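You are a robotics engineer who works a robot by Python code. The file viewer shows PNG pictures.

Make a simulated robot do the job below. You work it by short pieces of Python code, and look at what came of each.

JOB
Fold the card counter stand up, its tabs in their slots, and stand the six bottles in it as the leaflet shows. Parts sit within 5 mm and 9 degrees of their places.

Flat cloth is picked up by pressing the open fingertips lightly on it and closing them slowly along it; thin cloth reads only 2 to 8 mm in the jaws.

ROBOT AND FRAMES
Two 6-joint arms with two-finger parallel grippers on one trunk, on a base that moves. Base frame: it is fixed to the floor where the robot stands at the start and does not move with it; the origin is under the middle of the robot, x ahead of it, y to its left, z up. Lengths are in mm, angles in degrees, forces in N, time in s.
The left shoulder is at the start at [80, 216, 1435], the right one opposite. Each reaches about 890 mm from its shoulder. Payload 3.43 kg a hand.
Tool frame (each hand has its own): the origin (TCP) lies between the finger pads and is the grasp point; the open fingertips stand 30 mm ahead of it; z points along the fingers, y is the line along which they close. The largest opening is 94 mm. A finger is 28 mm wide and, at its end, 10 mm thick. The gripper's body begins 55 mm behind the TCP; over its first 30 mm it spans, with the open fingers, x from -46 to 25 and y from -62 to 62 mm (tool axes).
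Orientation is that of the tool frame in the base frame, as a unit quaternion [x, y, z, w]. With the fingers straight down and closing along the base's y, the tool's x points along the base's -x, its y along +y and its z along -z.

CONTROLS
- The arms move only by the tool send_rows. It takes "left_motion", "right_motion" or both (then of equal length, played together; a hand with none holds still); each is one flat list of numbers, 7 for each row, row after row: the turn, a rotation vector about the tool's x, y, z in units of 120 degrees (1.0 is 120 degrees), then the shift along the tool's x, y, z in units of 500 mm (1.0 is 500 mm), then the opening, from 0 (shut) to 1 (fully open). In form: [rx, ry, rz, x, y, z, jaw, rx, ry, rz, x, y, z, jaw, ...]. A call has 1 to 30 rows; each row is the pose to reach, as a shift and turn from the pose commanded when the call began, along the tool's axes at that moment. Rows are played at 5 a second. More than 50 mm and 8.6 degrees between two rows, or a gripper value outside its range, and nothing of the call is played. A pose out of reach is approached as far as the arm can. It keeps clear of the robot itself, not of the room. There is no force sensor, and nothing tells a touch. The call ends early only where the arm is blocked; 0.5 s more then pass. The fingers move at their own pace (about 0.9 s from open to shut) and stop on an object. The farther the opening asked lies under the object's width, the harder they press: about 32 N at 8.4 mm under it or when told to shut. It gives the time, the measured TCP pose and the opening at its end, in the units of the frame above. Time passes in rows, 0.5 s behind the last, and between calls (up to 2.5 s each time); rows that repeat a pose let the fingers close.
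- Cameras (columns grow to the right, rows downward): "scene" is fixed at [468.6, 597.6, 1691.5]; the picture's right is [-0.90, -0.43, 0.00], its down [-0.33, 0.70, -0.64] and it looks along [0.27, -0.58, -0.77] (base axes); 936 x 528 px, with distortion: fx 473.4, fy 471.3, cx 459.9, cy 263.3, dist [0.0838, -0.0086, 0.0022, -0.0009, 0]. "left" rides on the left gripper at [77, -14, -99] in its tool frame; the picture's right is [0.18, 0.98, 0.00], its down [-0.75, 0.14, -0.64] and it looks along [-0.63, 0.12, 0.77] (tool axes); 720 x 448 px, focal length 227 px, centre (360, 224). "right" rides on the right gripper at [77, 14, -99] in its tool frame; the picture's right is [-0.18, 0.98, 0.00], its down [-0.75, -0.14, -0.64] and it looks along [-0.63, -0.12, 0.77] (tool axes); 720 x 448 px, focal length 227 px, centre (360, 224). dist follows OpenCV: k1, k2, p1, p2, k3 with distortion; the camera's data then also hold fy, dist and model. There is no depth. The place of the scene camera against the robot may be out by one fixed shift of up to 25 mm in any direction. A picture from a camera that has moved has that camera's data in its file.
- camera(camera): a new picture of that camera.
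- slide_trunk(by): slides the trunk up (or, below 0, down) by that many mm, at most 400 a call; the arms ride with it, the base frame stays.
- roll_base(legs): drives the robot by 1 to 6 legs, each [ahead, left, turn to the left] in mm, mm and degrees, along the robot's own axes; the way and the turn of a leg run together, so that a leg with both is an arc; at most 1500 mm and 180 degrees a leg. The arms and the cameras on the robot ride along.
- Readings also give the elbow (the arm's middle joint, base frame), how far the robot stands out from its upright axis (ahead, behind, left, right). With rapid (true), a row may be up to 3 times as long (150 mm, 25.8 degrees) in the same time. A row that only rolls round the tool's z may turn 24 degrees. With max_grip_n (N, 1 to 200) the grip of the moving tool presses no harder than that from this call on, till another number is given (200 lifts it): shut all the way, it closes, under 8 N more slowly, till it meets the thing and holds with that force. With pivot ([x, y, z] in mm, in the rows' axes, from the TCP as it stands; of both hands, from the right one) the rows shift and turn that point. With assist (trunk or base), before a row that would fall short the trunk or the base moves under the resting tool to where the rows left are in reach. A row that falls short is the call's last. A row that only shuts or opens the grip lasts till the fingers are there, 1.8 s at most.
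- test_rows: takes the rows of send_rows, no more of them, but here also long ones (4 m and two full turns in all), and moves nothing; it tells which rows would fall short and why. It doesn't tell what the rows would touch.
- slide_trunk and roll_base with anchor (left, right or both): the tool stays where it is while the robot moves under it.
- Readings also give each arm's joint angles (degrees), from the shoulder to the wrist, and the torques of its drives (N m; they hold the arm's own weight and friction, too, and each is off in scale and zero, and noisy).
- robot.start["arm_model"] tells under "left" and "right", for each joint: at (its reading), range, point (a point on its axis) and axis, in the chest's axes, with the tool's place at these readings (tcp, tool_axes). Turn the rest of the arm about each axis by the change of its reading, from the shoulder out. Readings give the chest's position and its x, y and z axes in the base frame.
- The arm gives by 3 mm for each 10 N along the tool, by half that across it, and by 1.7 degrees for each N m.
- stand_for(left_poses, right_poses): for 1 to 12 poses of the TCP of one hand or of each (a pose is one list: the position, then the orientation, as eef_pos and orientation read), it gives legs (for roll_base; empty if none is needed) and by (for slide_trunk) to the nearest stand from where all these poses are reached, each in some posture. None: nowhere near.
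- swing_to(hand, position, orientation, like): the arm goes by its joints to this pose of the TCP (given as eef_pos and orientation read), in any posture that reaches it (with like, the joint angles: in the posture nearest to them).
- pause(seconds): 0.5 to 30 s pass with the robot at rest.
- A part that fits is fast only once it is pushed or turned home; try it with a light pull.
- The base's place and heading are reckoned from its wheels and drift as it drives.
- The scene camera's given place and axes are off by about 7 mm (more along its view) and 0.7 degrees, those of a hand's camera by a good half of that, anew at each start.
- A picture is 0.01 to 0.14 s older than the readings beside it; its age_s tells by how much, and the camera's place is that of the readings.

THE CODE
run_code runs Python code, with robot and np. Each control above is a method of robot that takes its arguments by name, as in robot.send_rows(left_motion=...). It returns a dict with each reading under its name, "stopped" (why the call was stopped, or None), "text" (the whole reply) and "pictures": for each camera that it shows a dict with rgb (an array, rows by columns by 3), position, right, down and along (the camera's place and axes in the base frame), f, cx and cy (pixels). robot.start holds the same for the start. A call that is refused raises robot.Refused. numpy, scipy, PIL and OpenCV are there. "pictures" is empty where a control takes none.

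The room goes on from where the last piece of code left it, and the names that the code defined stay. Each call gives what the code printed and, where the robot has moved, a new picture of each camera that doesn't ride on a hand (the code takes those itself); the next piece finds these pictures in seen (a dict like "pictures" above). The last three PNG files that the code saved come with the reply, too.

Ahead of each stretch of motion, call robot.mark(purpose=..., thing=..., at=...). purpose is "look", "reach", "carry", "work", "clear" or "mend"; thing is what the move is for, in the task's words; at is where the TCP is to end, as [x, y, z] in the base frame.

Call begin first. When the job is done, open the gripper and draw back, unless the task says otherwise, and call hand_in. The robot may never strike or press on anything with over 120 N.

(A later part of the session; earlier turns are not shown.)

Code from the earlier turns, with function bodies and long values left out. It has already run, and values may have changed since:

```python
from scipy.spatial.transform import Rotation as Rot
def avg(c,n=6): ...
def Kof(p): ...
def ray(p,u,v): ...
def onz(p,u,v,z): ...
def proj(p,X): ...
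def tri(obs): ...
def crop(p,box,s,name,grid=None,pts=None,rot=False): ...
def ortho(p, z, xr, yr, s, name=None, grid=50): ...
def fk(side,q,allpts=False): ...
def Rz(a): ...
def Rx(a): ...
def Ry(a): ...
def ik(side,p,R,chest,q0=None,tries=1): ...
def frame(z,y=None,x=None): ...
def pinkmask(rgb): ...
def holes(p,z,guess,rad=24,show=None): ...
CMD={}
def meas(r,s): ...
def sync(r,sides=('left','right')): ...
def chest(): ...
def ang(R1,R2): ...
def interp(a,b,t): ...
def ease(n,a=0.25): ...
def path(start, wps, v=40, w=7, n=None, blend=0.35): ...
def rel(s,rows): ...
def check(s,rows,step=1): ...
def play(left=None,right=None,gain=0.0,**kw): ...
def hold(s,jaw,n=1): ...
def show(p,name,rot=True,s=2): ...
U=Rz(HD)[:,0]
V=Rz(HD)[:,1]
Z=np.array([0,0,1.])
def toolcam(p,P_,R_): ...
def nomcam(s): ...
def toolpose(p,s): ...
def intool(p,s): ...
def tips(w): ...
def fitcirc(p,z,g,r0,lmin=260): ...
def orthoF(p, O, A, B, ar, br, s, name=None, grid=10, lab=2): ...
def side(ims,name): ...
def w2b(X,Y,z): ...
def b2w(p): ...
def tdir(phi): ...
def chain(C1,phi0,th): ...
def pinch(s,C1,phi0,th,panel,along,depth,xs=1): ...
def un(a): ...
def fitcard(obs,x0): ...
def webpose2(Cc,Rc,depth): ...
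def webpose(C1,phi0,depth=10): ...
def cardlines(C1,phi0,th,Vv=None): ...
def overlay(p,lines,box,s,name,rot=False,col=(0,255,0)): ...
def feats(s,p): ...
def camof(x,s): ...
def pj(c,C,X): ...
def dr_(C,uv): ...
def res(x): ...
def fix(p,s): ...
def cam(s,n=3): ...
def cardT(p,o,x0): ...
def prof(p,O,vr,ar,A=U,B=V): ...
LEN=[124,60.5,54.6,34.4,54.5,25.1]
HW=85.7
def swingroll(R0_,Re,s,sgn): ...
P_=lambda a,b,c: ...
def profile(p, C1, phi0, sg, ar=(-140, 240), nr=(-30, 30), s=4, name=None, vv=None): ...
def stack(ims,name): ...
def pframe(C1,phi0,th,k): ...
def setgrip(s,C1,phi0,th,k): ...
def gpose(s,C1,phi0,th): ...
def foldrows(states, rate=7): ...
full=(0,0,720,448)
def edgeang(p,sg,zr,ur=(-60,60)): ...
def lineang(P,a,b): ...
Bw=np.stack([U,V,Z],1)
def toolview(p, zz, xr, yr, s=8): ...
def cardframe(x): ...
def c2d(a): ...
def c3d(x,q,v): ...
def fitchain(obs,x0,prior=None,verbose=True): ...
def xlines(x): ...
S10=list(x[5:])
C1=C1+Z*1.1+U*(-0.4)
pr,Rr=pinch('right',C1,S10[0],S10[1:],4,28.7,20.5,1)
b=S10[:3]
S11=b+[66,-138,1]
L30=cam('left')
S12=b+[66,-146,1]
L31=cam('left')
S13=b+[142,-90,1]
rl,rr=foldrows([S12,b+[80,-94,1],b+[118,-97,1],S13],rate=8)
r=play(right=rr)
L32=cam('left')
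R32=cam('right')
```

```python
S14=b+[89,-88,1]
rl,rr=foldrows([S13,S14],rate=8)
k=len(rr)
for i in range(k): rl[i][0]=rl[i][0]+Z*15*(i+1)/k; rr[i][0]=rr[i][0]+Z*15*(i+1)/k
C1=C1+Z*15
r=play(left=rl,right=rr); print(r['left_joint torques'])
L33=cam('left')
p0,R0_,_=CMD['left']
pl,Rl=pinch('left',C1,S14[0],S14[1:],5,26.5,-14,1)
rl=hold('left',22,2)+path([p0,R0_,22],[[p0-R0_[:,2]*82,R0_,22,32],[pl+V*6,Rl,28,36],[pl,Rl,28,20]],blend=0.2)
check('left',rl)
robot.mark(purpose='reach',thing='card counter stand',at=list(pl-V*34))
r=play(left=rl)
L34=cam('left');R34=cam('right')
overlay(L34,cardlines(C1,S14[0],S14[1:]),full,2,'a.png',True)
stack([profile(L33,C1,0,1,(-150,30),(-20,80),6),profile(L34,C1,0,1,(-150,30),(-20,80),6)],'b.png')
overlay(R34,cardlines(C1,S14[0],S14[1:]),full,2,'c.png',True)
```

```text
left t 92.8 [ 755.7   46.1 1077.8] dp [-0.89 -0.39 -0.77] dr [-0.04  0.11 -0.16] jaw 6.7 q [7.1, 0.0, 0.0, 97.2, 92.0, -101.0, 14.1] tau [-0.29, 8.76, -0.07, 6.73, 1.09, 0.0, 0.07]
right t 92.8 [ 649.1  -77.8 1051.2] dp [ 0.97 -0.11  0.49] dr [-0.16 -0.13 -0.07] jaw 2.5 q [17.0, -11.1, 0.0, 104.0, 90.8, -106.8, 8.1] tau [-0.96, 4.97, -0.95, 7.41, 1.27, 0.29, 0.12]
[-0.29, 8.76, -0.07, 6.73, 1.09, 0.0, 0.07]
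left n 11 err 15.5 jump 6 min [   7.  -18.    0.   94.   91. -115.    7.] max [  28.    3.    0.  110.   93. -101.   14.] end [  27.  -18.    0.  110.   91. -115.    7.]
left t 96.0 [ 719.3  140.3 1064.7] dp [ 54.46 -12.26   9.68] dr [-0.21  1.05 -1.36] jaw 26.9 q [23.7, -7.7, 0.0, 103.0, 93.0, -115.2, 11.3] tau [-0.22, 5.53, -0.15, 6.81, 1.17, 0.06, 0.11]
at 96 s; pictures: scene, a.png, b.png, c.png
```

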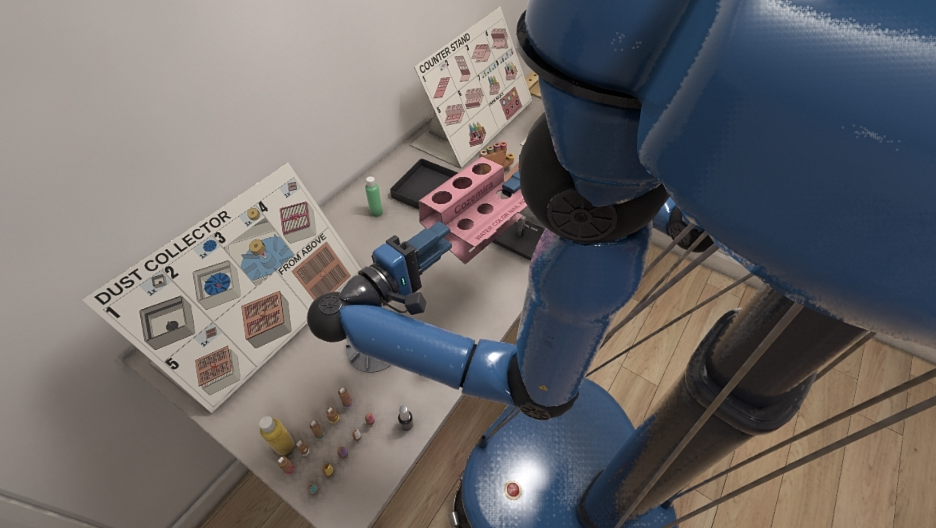

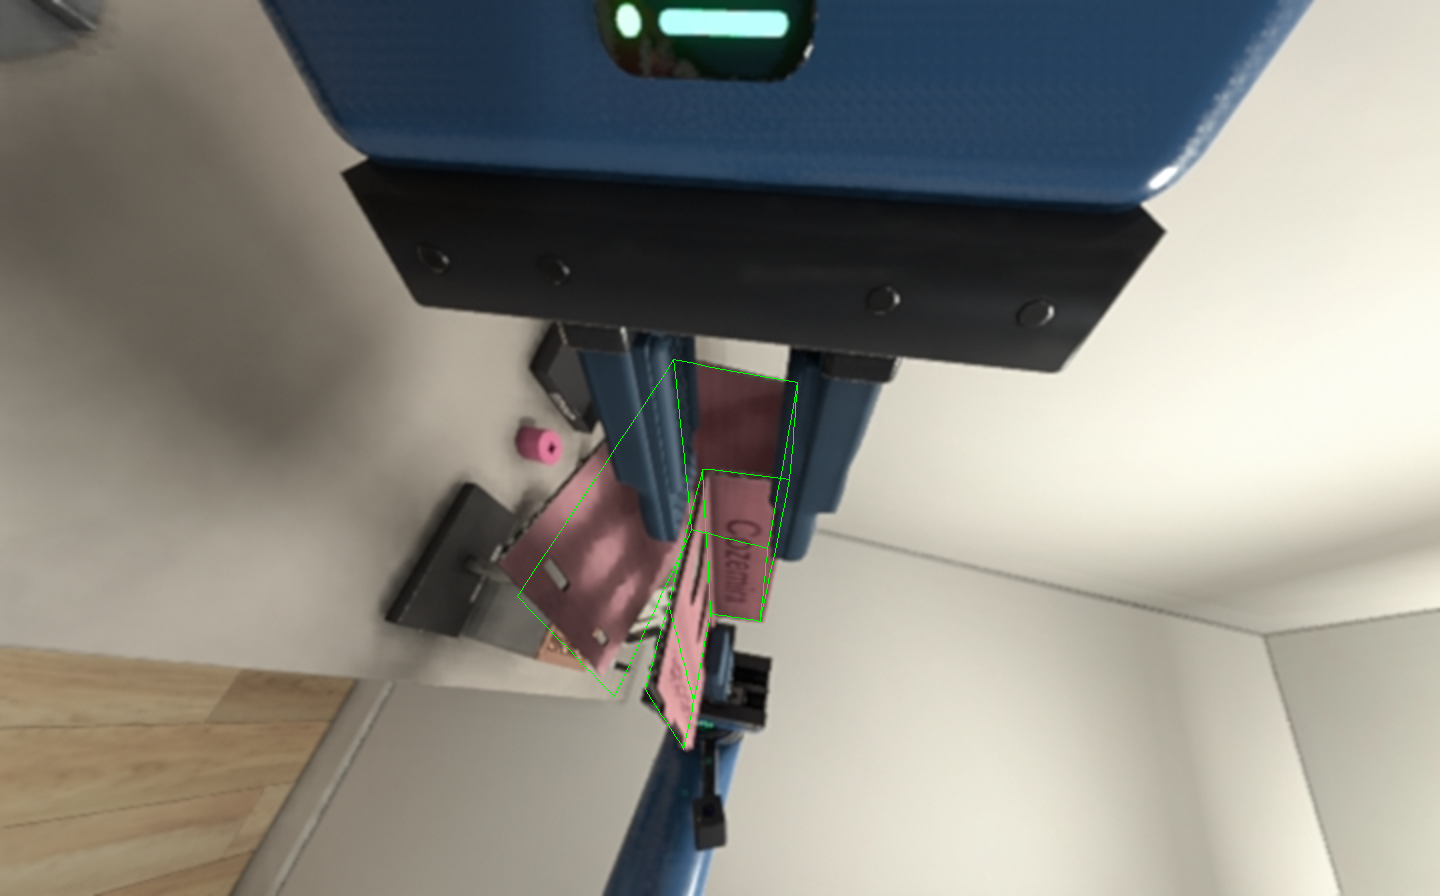

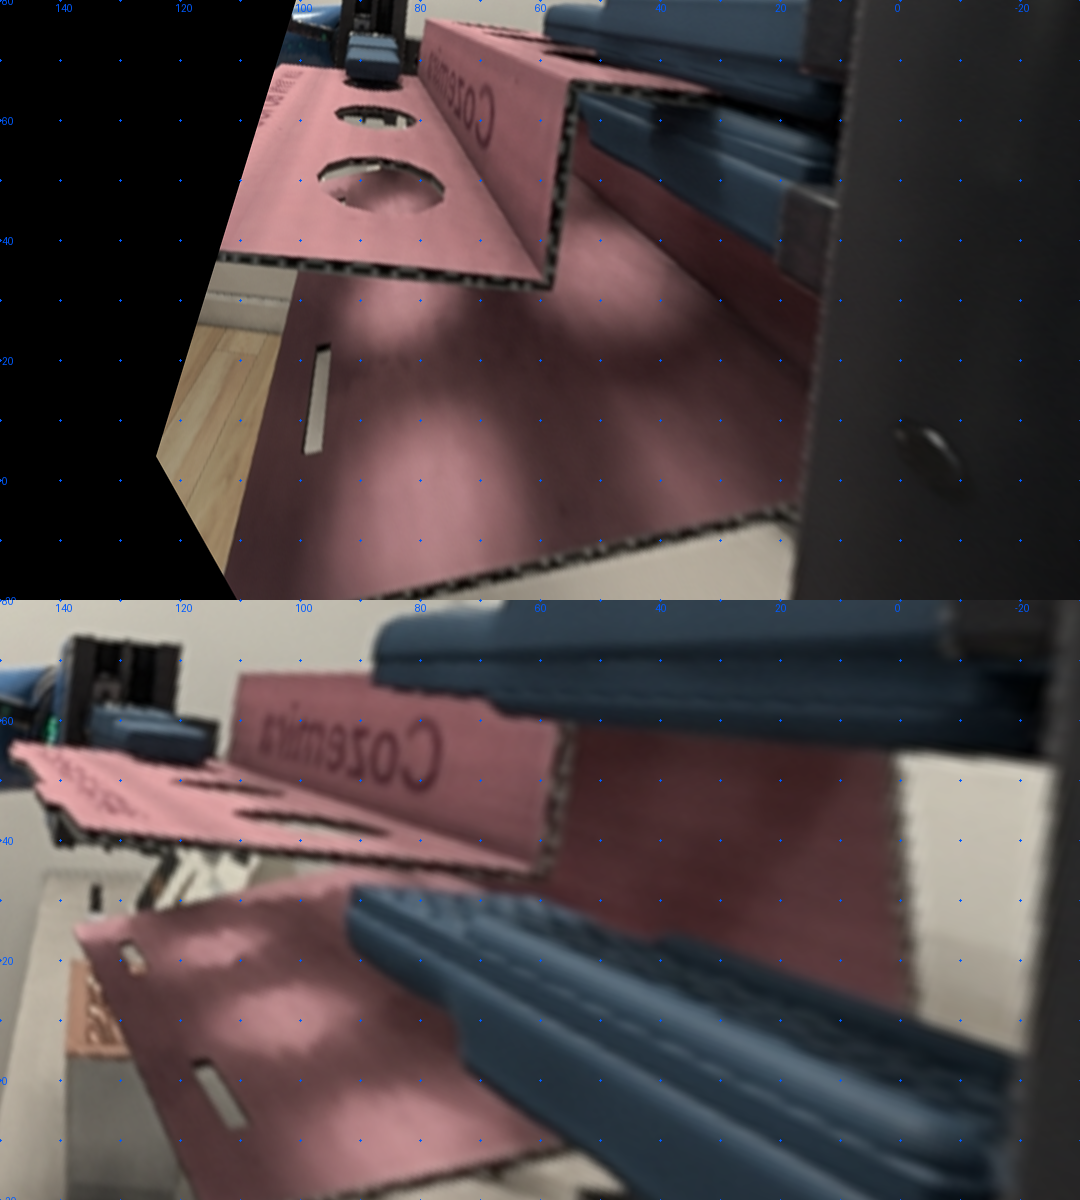

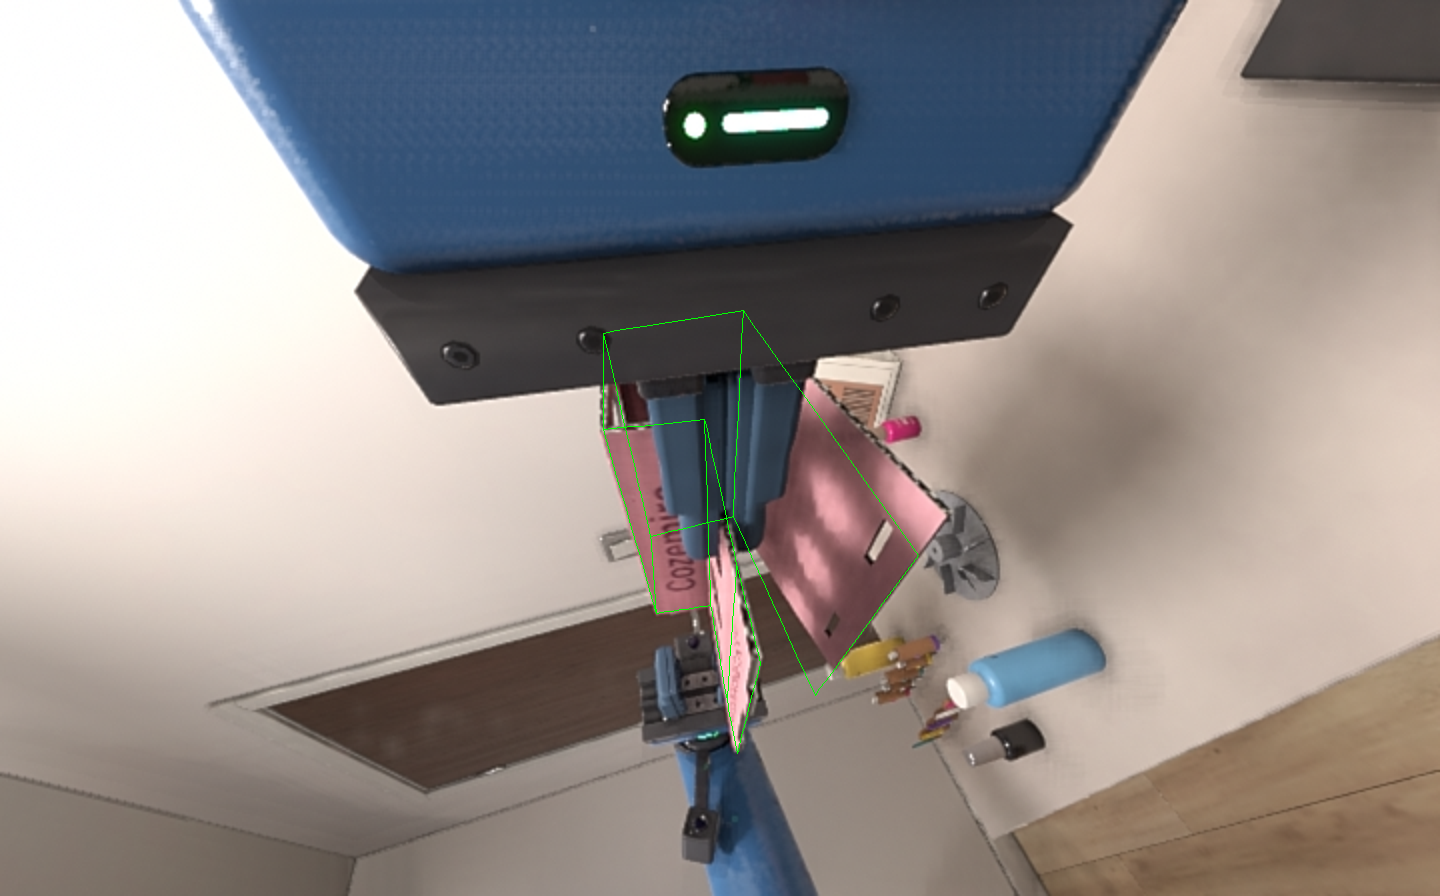

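```python
print(r['text'])
print(robot.test_rows(left_motion=[0,0,0,0,0,0,.3])['text'])
```

```text
clock: 96.0
left_eef_pos: [719.3, 140.3, 1064.7]
left_orientation: [0.082, 0.699, -0.695, -0.146]
left_gripper_width: 26.9
left_joint angles: [23.7, -7.7, 0.0, 103.0, 93.0, -115.2, 11.3]
left_joint torques: [-0.22, 5.53, -0.15, 6.81, 1.17, 0.06, 0.11]
left_elbow: [467.3, 298.4, 1071.6]
left hand out of reach, approached as far as the arm can: row 9 (row 9: joint 5 at its end (1 is at the shoulder); short by 34.0 mm and 1.0 degrees)
right_eef_pos: [649.1, -77.4, 1051.4]
right_orientation: [0.137, 0.694, 0.702, 0.075]
right_gripper_width: 2.5
right_joint angles: [16.9, -11.1, 0.0, 104.2, 90.8, -106.8, 8.2]
right_joint torques: [-0.77, 5.66, -0.89, 6.78, 1.21, 0.19, 0.08]
right_elbow: [323.5, -95.2, 1073.5]
left joints allow a turn about the tool's z of: [180.0, -160.0]
trunk travel left (down, up): [-766.0, 74.0]
robot x, y, heading: [339.9, 117.5, -17.3]
stands out: [406.0, 392.0, 385.0, 378.0]
chest position: [339.2, 115.8, 1434.8]
chest axes: [[0.956, -0.2935, -0.0004], [0.2935, 0.956, -0.0001], [0.0004, -0.0001, 1.0]]
every row is in reach
at 96 s; pictures: scene
```

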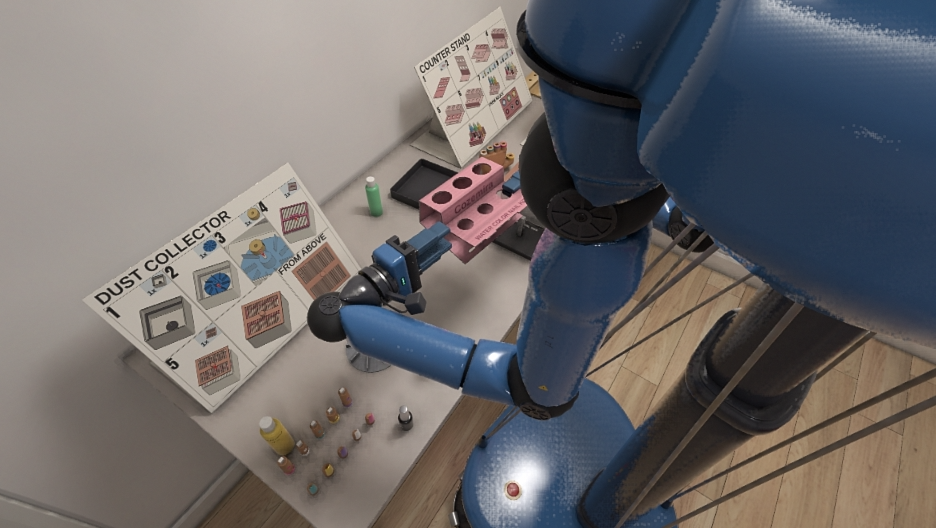

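```python
_play=play
def play(left=None,right=None,**kw):
    for s,x in (('left',left),('right',right)):
        if x and len(x)>1: 
            e=check(s,x); assert e<1,'out of reach'
    r=_play(left=left,right=right,**kw)
    if 'out of reach' in r['text']: print(r['text']); sync(r,[s for s,x in (('left',left),('right',right)) if x])
    return r
pm,Rm=meas(r,'left'); CMD['left']=[(pm+L34['tcp'])/2,Rot.from_matrix([Rm,L34['tR']]).mean().as_matrix(),28]
sh=U*90
C1=C1+sh
pl,Rl=pinch('left',C1,S14[0],S14[1:],5,26.5,-14,1); pl=pl+Z*0.5
rr=path(CMD['right'],[[CMD['right'][0]+sh,CMD['right'][1],0]],v=22)
rl=path(CMD['left'],[[pl,Rl,28]],n=len(rr))
robot.mark(purpose='mend',thing='card counter stand',at=list(pl-V*34))
r=play(left=rl,right=rr)
L35=cam('left');R35=cam('right')
overlay(L35,cardlines(C1,S14[0],S14[1:]),full,2,'a.png',True)
stack([toolview(L35,44,(-150,30),(-20,20),7),toolview(L35,44+171.4,(-150,30),(-20,20),7),toolview(R35,9.5,(-50,70),(-15,15),10)],'b.png')
print((L35['tcp']-CMD['left'][0])@Bw,(R35['tcp']-CMD['right'][0])@Bw)
```

```text
left n 6 err 0.0 jump 1 min [  21.   -7.    0.   97.   92. -115.    8.] max [  24.   -4.    0.  103.   93. -111.   11.] end [  21.   -4.    0.   97.   92. -111.    8.]
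right n 6 err 0.0 jump 3 min [  13.  -10.    0.   90.   91. -107.    8.] max [  17.    2.    0.  103.   91. -103.    8.] end [  13.    2.    0.   90.   91. -103.    8.]
left t 97.7 [ 749.8  125.2 1052.9] dp [-1.02 -0.75 -2.62] dr [ 0.39 -0.2  -0.23] jaw 28.2 q [21.0, -3.5, 0.0, 97.6, 91.1, -111.3, 8.3] tau [-0.04, 6.77, -0.02, 7.13, 1.21, 0.01, 0.09]
right t 97.7 [ 734.3 -104.5 1052.1] dp [ 0.2  -0.19  1.39] dr [-0.25 -0.2   0.03] jaw 2.5 q [12.9, 2.6, 0.0, 90.0, 90.4, -102.8, 7.8] tau [-0.54, 9.69, -1.28, 7.31, 1.19, 0.23, 0.14]
[ 0.07  0.71 -0.3 ] [-1.49 -0.44  0.35]
at 98 s; pictures: scene, a.png, b.png
```

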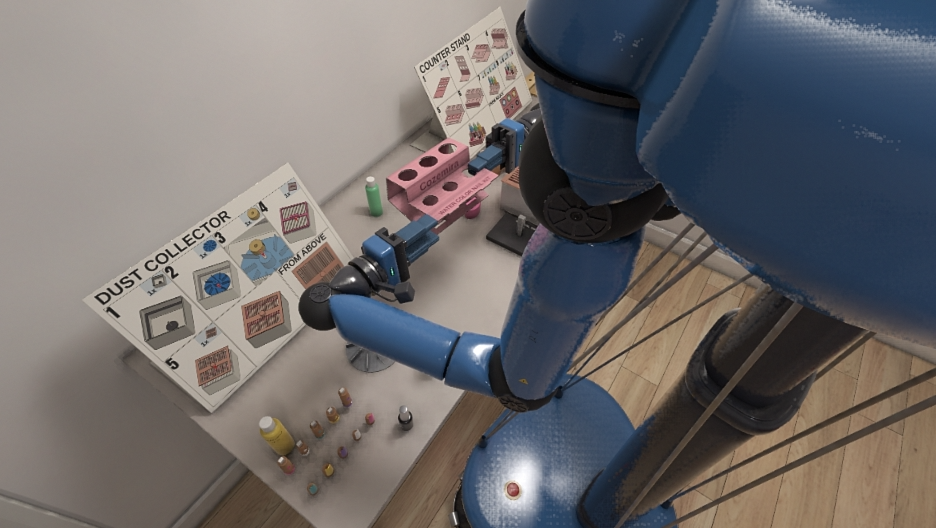

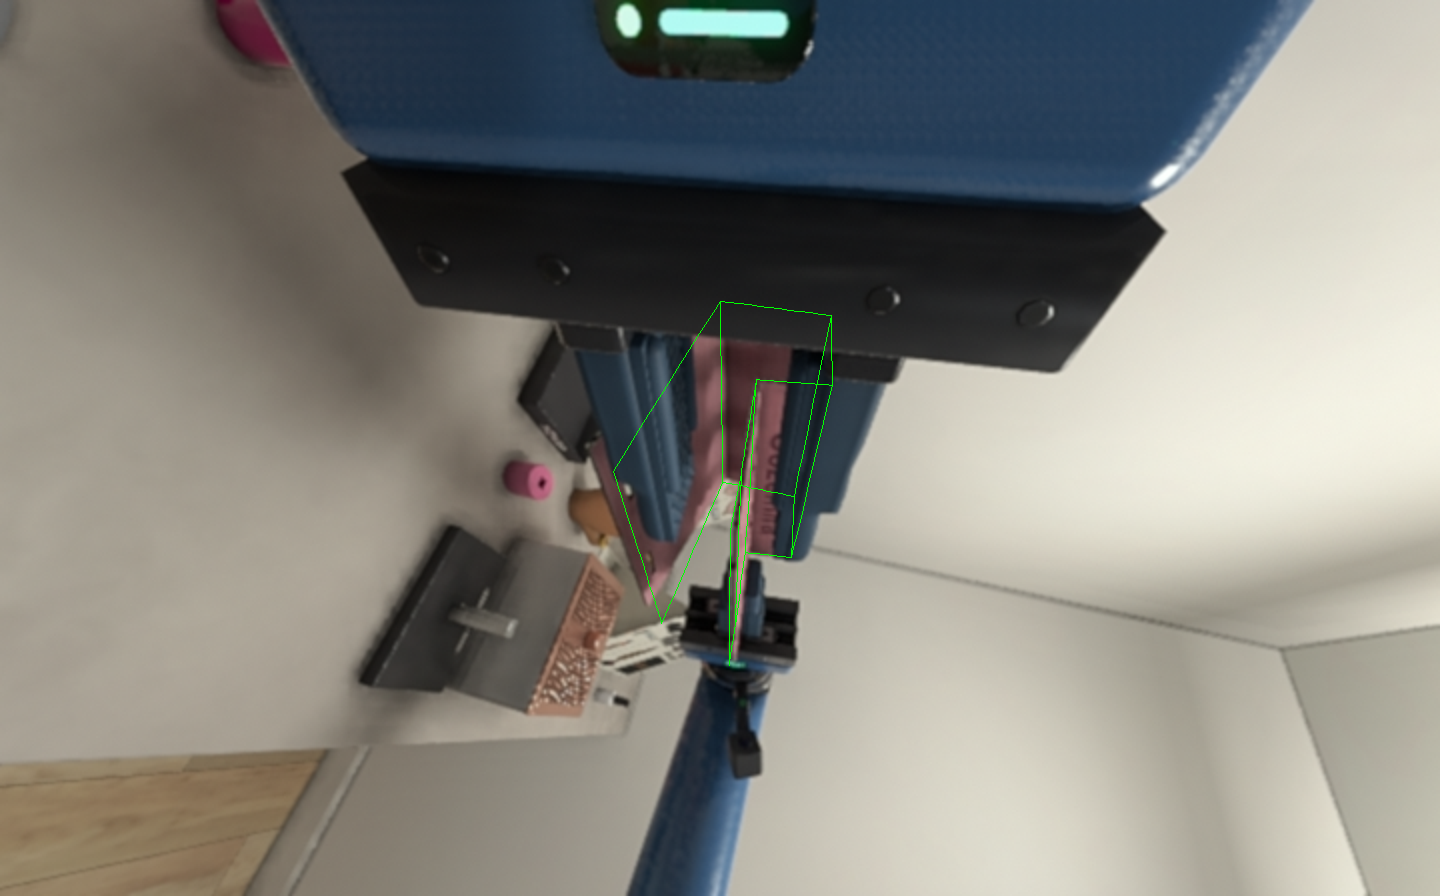

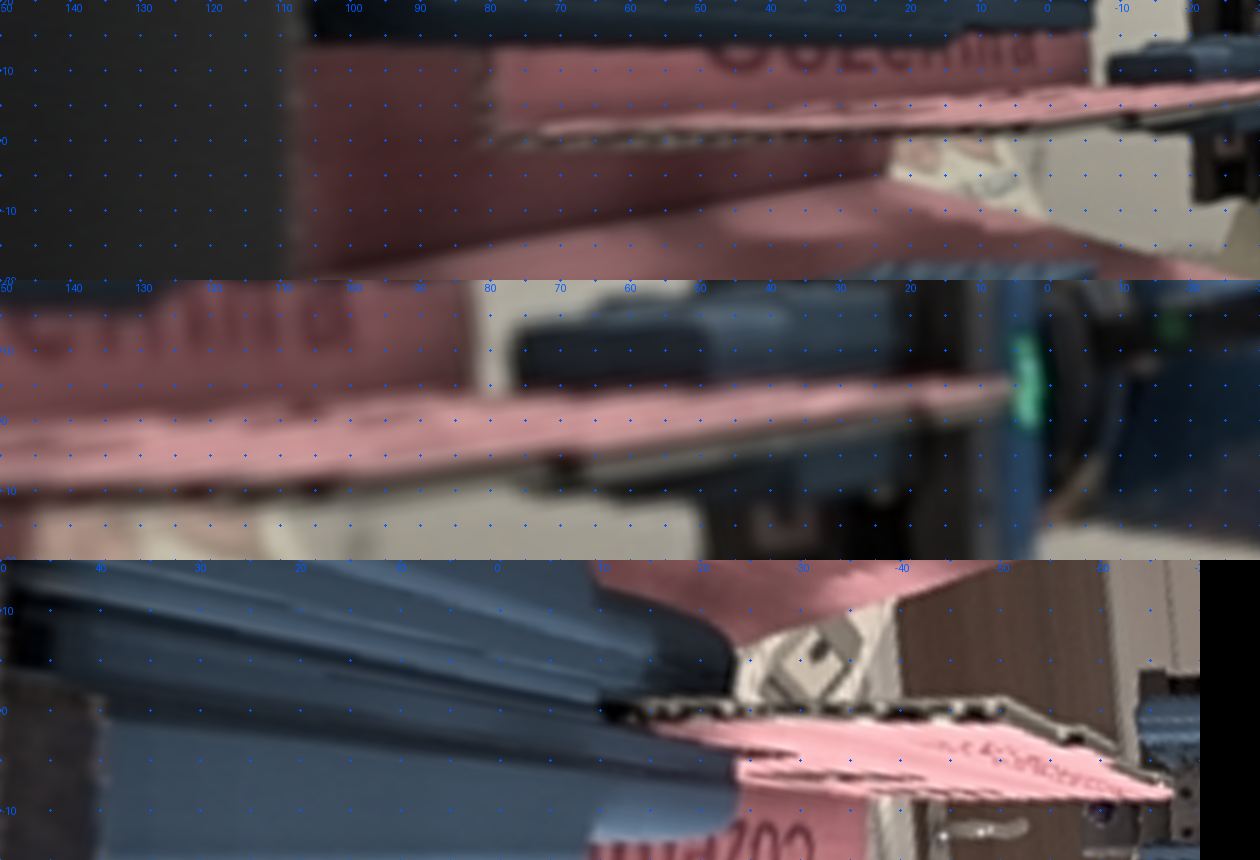

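```python
p0,R0_,_=CMD['left']
pl=p0-V*34+R0_[:,1]*1.2
r=play(left=path(CMD['left'],[[pl,R0_,18]],v=16)+[[pl,R0_,0]]*3)
L36=cam('left')
h5=pl-R0_[:,0]*26.3
def about(pose,h,a):
    Rr_=Rot.from_rotvec(-V*np.radians(a)).as_matrix(); return [h+Rr_@(pose[0]-h),Rr_@pose[1],pose[2]]
P5=[pl,R0_,0]
def arc(pose,h,a0,a1,rate=8):
    L=abs(a1-a0)/rate; a=min(.3,1.5/L); N=int(np.ceil(L*ease(10,a)[1])); return [about(pose,h,a0+(a1-a0)*s) for s in ease(N,a)[0]]
assert r['left_gripper_width']<4
rl=arc(P5,h5,0,133)
print(rl[-1][1][:,0]@Bw)
robot.mark(purpose='work',thing='card counter stand',at=list(rl[-1][0]))
r=play(left=rl); print(r['right_joint torques'],r['right_gripper_width'])
L37=cam('left');R37=cam('right')
show(L37,'a.png')
stack([profile(R37,C1,0,-1,(-150,30),(-30,80),7),profile(L37,C1,0,1,(-150,30),(-30,80),5)],'b.png')
show(R37,'c.png')
```

```text
left n 7 err 0.0 jump 2 min [  15.   -5.    0.   98.   91. -110.    8.] max [  20.   -4.    0.   99.   91. -106.    8.] end [  15.   -5.    0.   99.   91. -106.    8.]
left t 99.7 [ 738.9   92.4 1053. ] dp [-1.78 -1.09 -1.32] dr [-0.17 -0.12 -0.04] jaw 1.8 q [15.2, -5.3, 0.0, 98.8, 91.0, -105.4, 7.8] tau [-0.46, 5.99, -0.07, 6.34, 0.6, -0.06, 0.13]
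[ 0.63  0.   -0.78]
left n 19 err 0.0 jump 8 min [  14.   -5.    0.   87.   90. -106. -130.] max [  15.    2.    0.   99.   91. -104.    6.] end [  14.    2.    0.   87.   90. -104. -130.]
left t 103.8 [ 779.6   81.2 1031. ] dp [-1.86  0.33 -0.87] dr [0.08 0.37 0.14] jaw 1.8 q [13.5, 1.4, 0.0, 87.7, 89.8, -103.5, -129.3] tau [0.03, 8.26, -0.35, 6.47, 0.7, -0.27, -0.11]
[0.07, 11.32, -0.89, 7.24, 1.47, 0.33, 0.28] 2.5
at 104 s; pictures: scene, a.png, b.png, c.png
```

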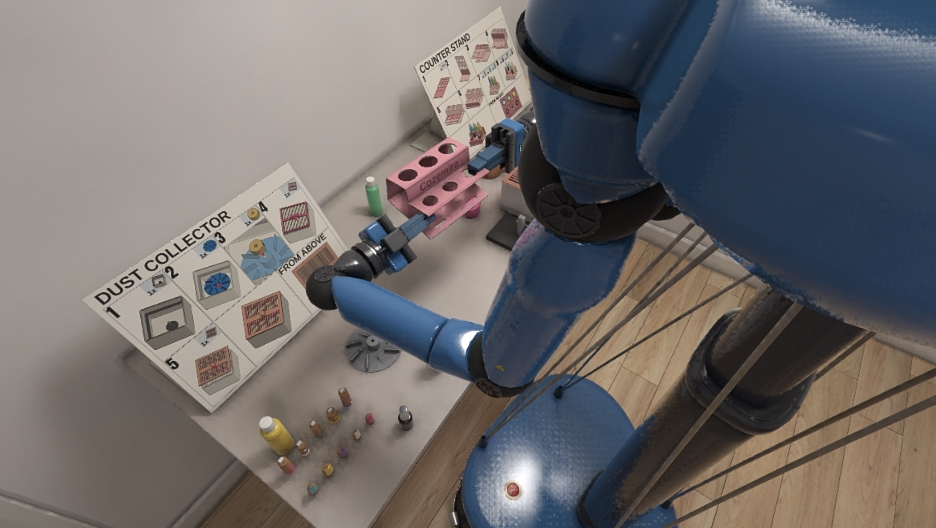

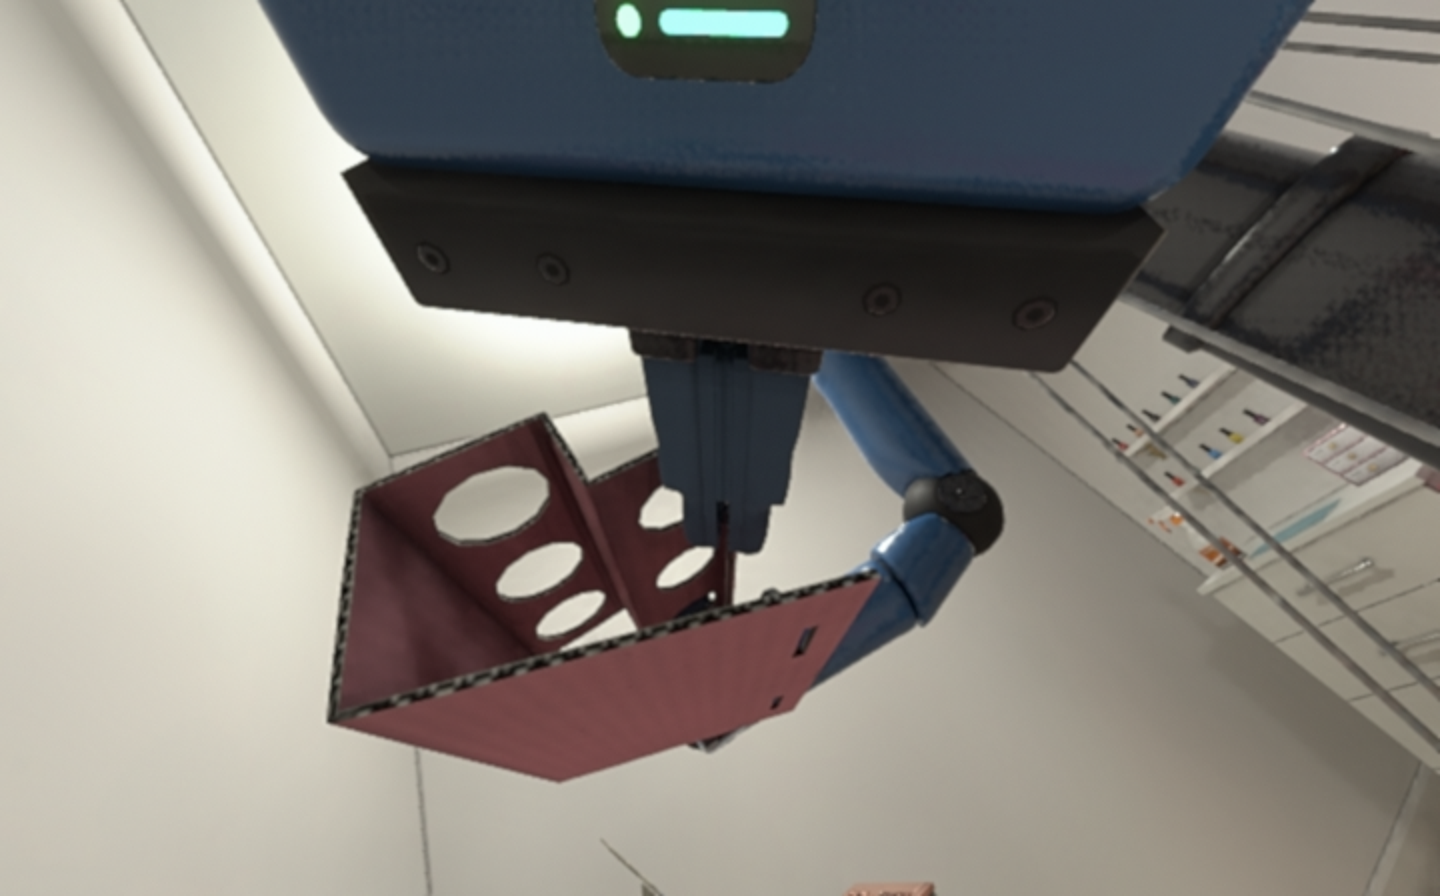

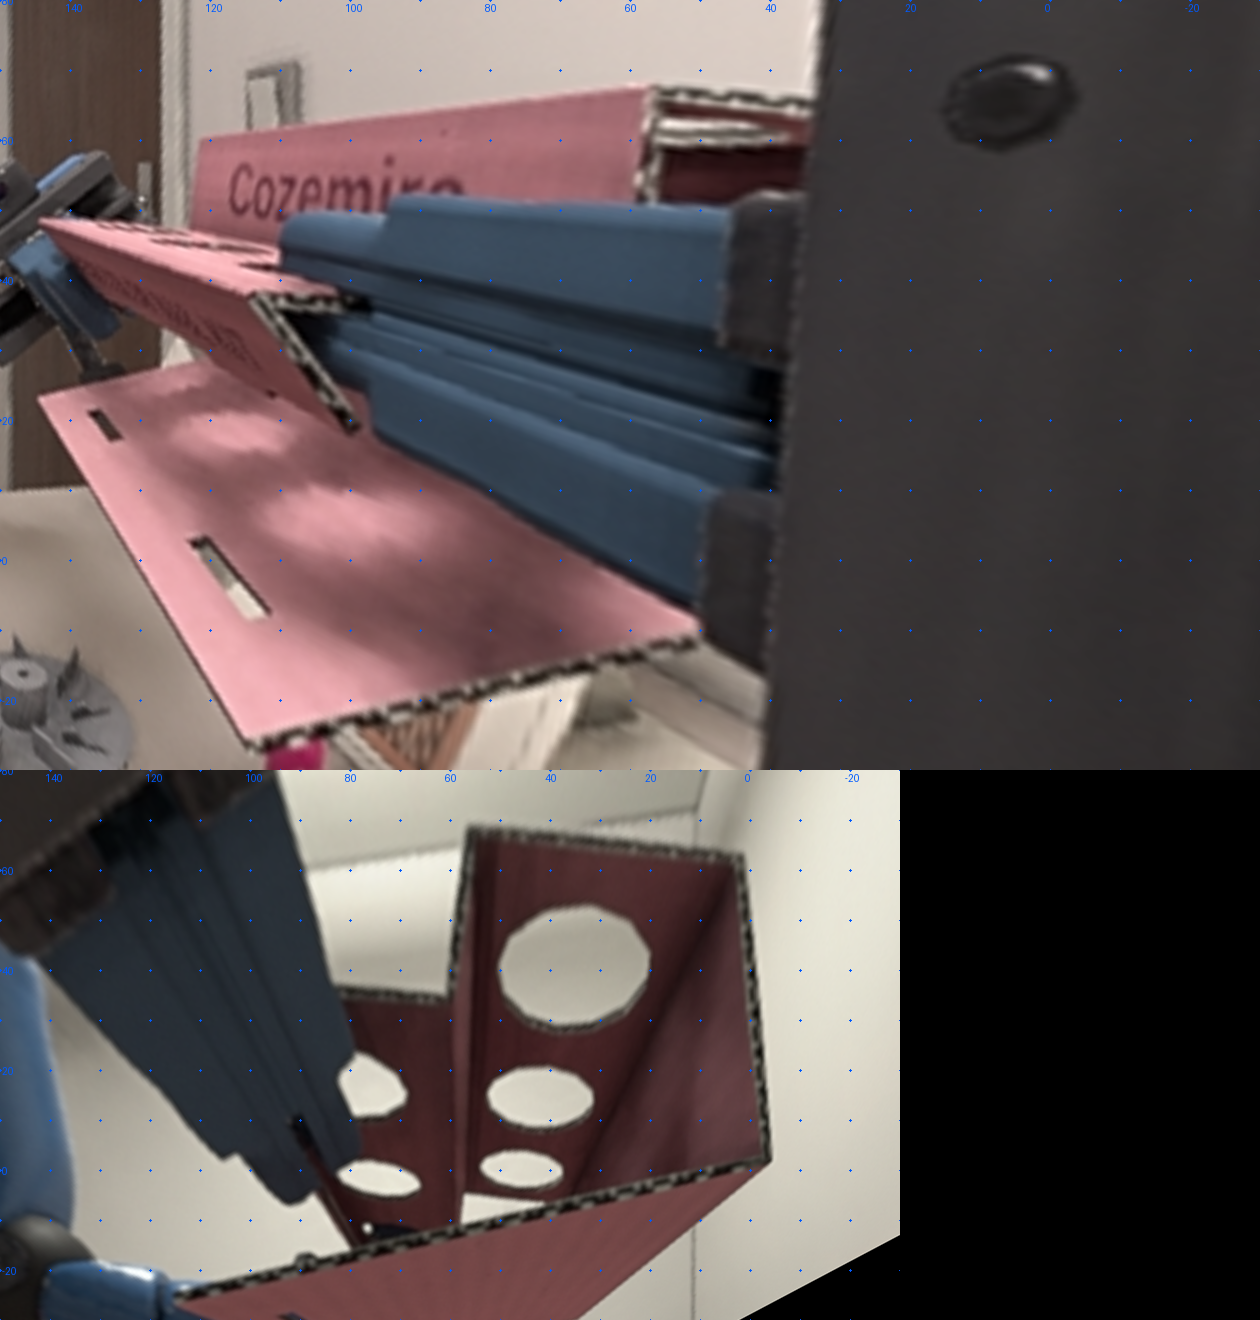

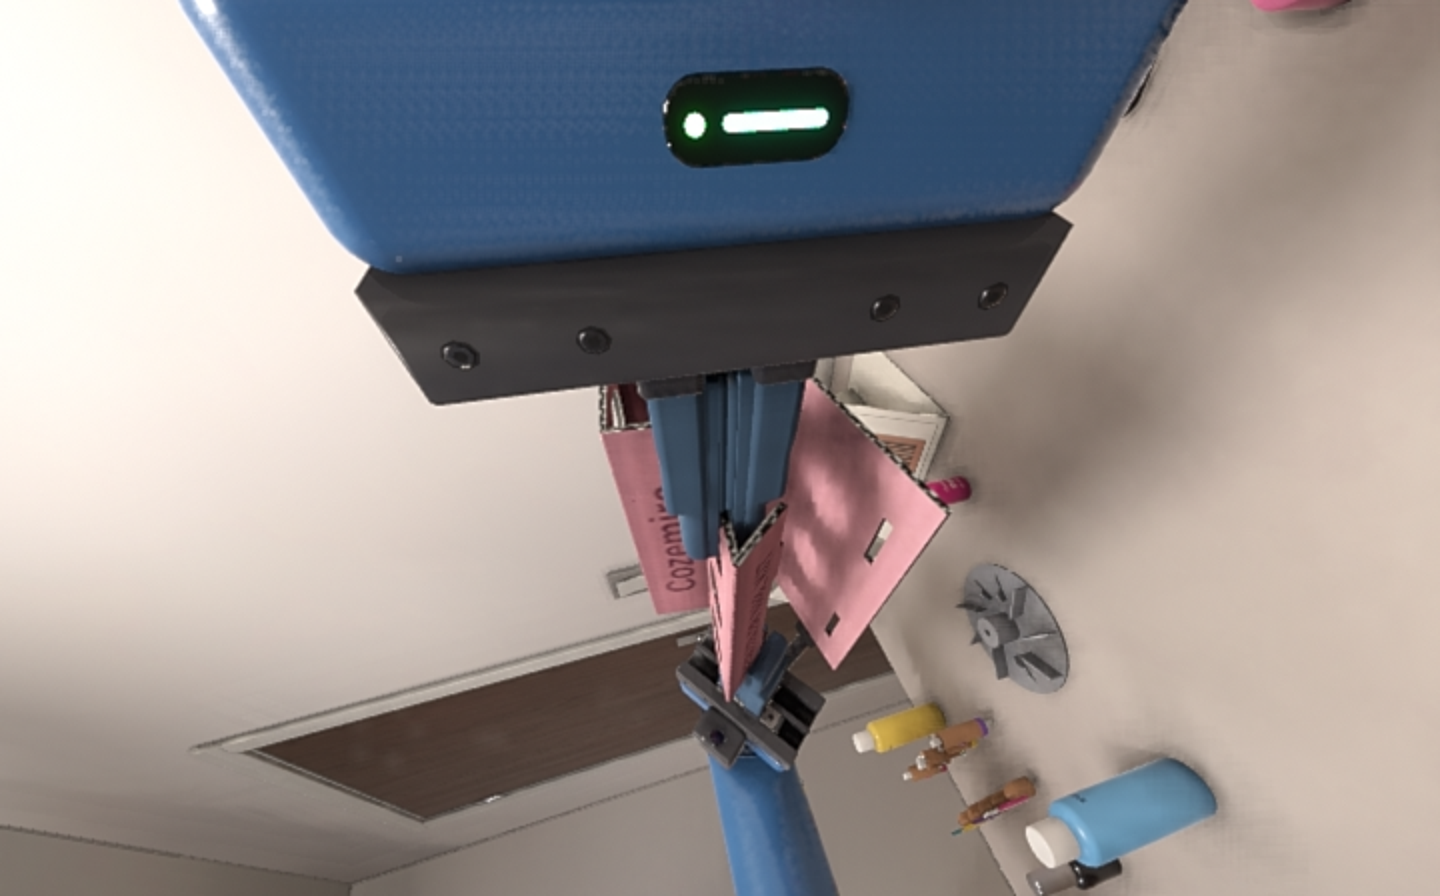

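```python
rl=arc(P5,h5,133,88,rate=8)
pe,Re,_=rl[-1]
# state from the left-edge profile
S15=[13.3,81.4,79.3,88.7,-87.7,87]
C1=C1+U*3.4+Z*1.2
pl,Rl=pinch('left',C1,S15[0],S15[1:],0,124-33,-14,-1)
rl=rl+[[pe,Re,16]]*2+path([pe,Re,16],[[pe+V*36,Re,16,18],[pl+V*3,Rl,26,30]],blend=0.15,w=8)
robot.mark(purpose='reach',thing='card counter stand',at=list(pl-V*72))
r=play(left=rl)
L38=cam('left');R38=cam('right')
overlay(L38,cardlines(C1,S15[0],S15[1:]),full,2,'a.png',True)
stack([profile(R38,C1,0,-1,(-150,30),(-35,80),6),profile(L38,C1,0,1,(-150,30),(-35,80),6)],'b.png')
print((L38['tcp']-CMD['left'][0])@Bw,(R38['tcp']-CMD['right'][0])@Bw)
```

```text
left n 23 err 0.0 jump 8 min [  14.   -1.    0.   66.   87. -110. -128.] max [  20.   15.    0.   90.   90. -104.  -23.] end [  16.   15.    0.   66.   87. -106.  -23.]
left t 109.2 [ 855.6   95.6 1008.4] dp [-1.74 -0.51 -0.98] dr [ 0.26 -0.12  0.12] jaw 25.8 q [16.1, 15.0, 0.0, 66.3, 87.1, -105.8, -22.5] tau [-0.07, 13.15, -0.24, 6.82, 1.33, -0.38, 0.14]
[-0.34 -0.41 -0.15] [-0.37 -0.85  1.26]
at 109 s; pictures: scene, a.png, b.png
```

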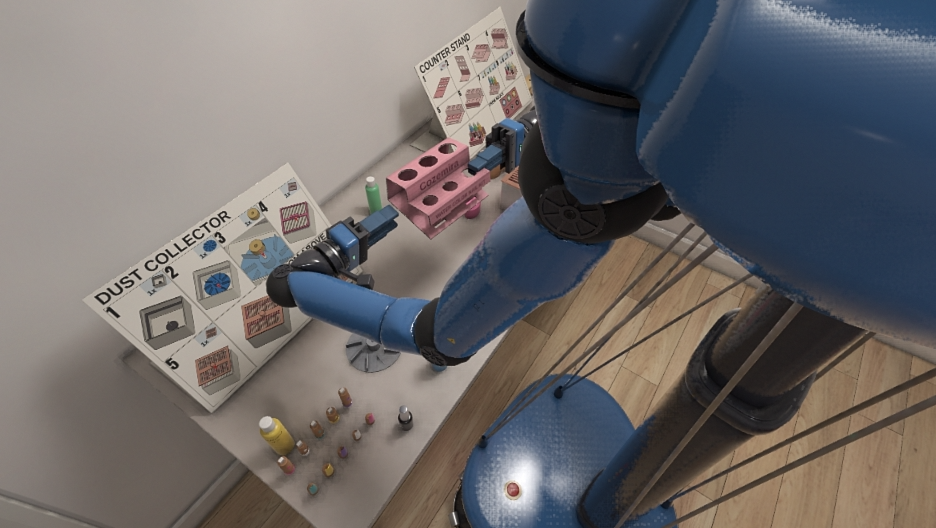

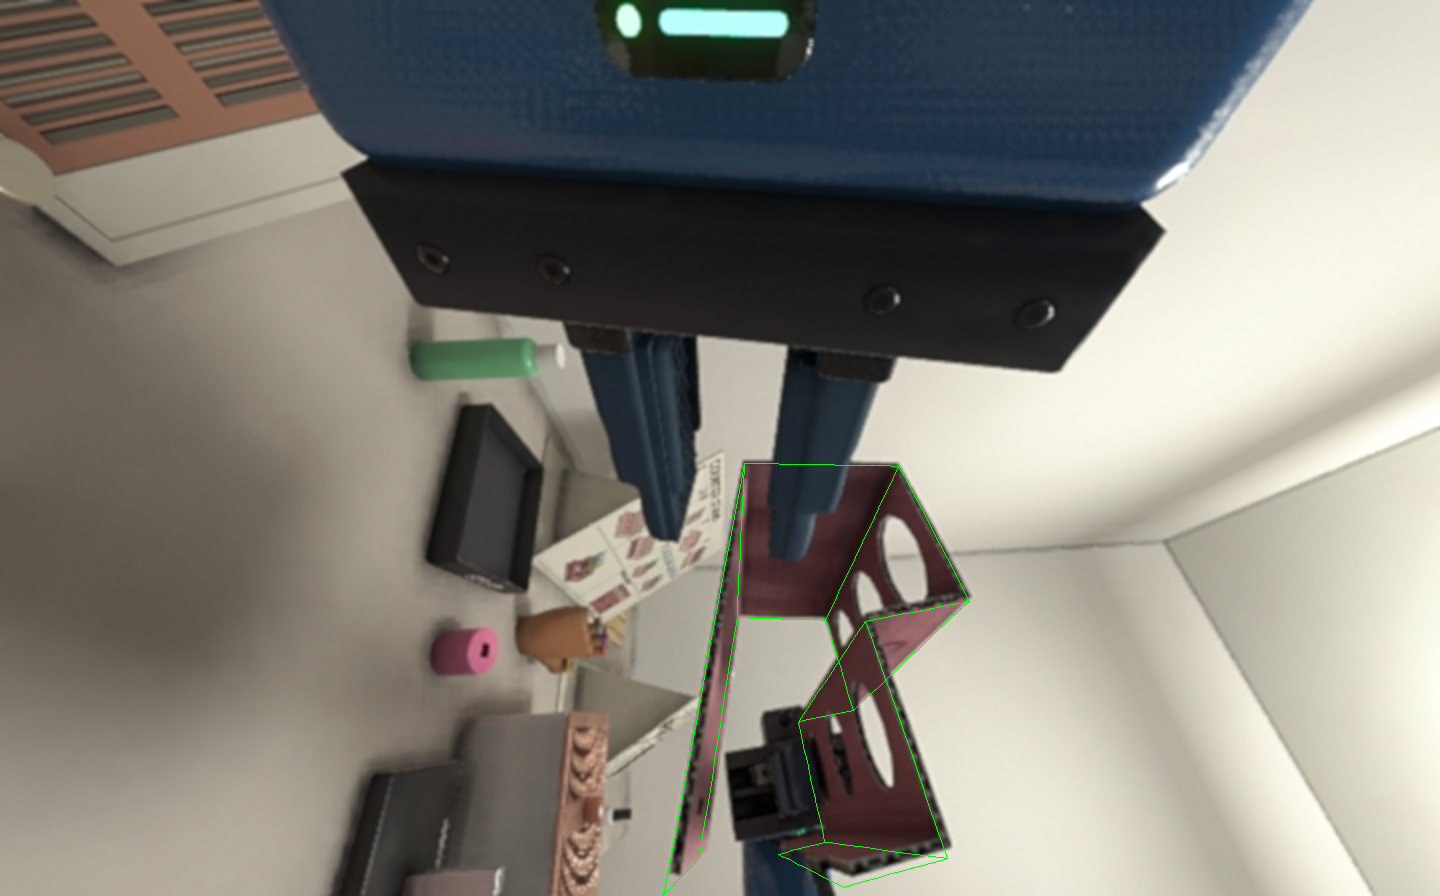

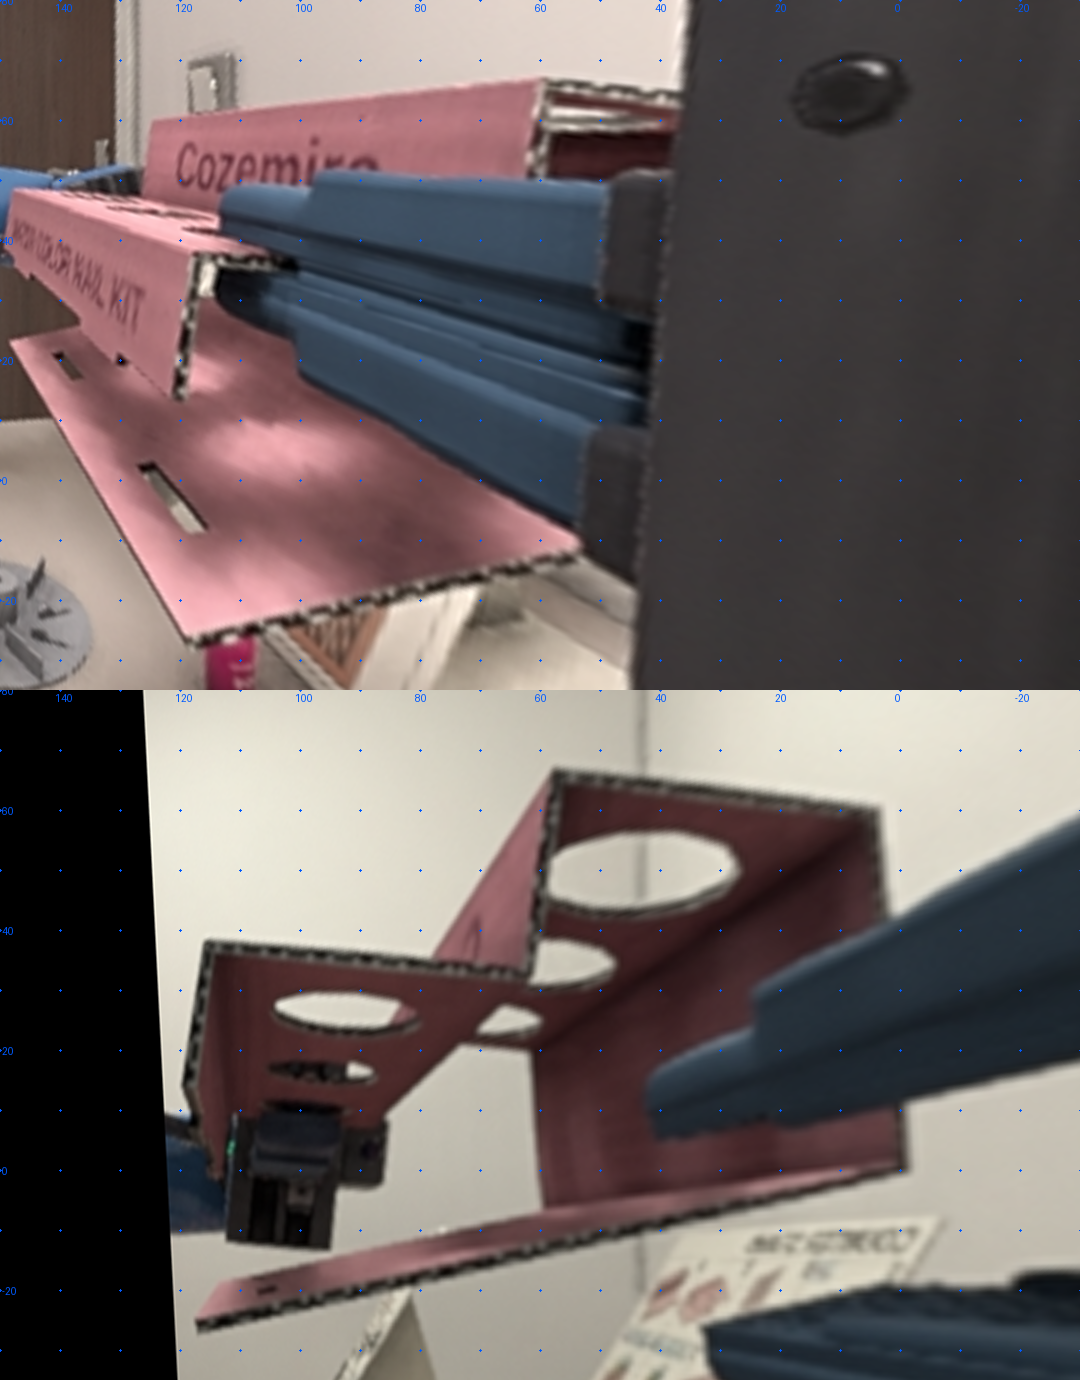

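```python
def pp(p,sg,u,z): return tuple(proj(p,C1+V*sg*HW+U*u+Z*z)[0])
obs=[(L38,'pt',k,HW,0,pp(L38,1,*q)) for k,q in ((1,(0.7,0.7)),(2,(-4,60)),(3,(-57.3,66)),(4,(-62,32.8)),(5,(-115,37.3)),(6,(-118.7,13.7)),(0,(-117.3,-26)))]
obs+=[(R38,'pt',k,-HW,0,pp(R38,-1,*q)) for k,q in ((3,(-59.7,66)),(5,(-117,36.7)),(6,(-120,13.5)),(0,(-118.5,-27)))]
obs+=[(R38,'ln',0,-HW,0,pp(R38,-1,-54,-12.7)),(R38,'pt',3,HW,-1,pp(R38,-1,-124.8,59.8)),(R38,'pt',5,HW,-1,pp(R38,-1,-147.8,48.5)),(R38,'pt',0,HW,1,pp(R38,-1,-148.5,23.2))]
obs+=[(L38,'pt',1,-HW,1,pp(L38,1,-59.3,-6.5)),(L38,'pt',2,-HW,1,pp(L38,1,-61.3,19.7)),(L38,'pt',0,-HW,1,pp(L38,1,-113.3,-18.6))]
X38=fitchain(obs,np.r_[C1,0,0,S15])
LEN0=list(LEN)
LEN=[122.5,60.1,54.1,34.0,54.0,24.2]; X38=fitchain(obs,np.r_[C1,0,0,S15])
overlay(L38,xlines(X38),(220,0,420,230),5,'a.png',True)
```

```text
C [ 3.16 -0.44  0.12] yaw,tilt [ 0.18 -0.25] angles [ 12.65  82.84  77.8   89.23 -87.97  87.01] abs [ 12.65  95.49 173.28 262.52 174.54 261.55] 
cam [[-0.67  2.03 -1.12]
 [ 0.66 -2.01  1.12]] 
res [ 0.2  0.9  0.1  0.1 -0.3 -0.   0.5  0.3 -0.7 -0.2  1.1 -0.1  0.   0.1 -0.1  0.9  1.2  0.4 -1.5  0.  -0.2 -0.3  0.5  0.9 -0.1  0.6 -0.5 -0.3  0.2 -0.1 -0.3
 -0.2 -1.  -0.2  0.1]
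C [ 1.62 -0.24  0.15] yaw,tilt [ 0.14 -0.28] angles [ 12.67  82.38  78.28  89.01 -87.38  86.49] abs [ 12.67  95.06 173.34 262.35 174.96 261.46] 
cam [[-0.77  1.01 -0.9 ]
 [ 0.77 -1.01  0.9 ]] 
res [ 0.3  0.5  0.1  0.1 -0.3  0.1  0.3  0.3 -0.2 -0.4  0.2  0.   0.2  0.1 -0.3  1.   0.7  0.6 -0.7 -0.  -0.  -0.2  0.5  0.7 -0.3  0.3 -0.5 -0.1  0.1 -0.1 -1.
 -0.1 -1.5 -0.3 -0. ]
at 109 s; pictures: a.png
```

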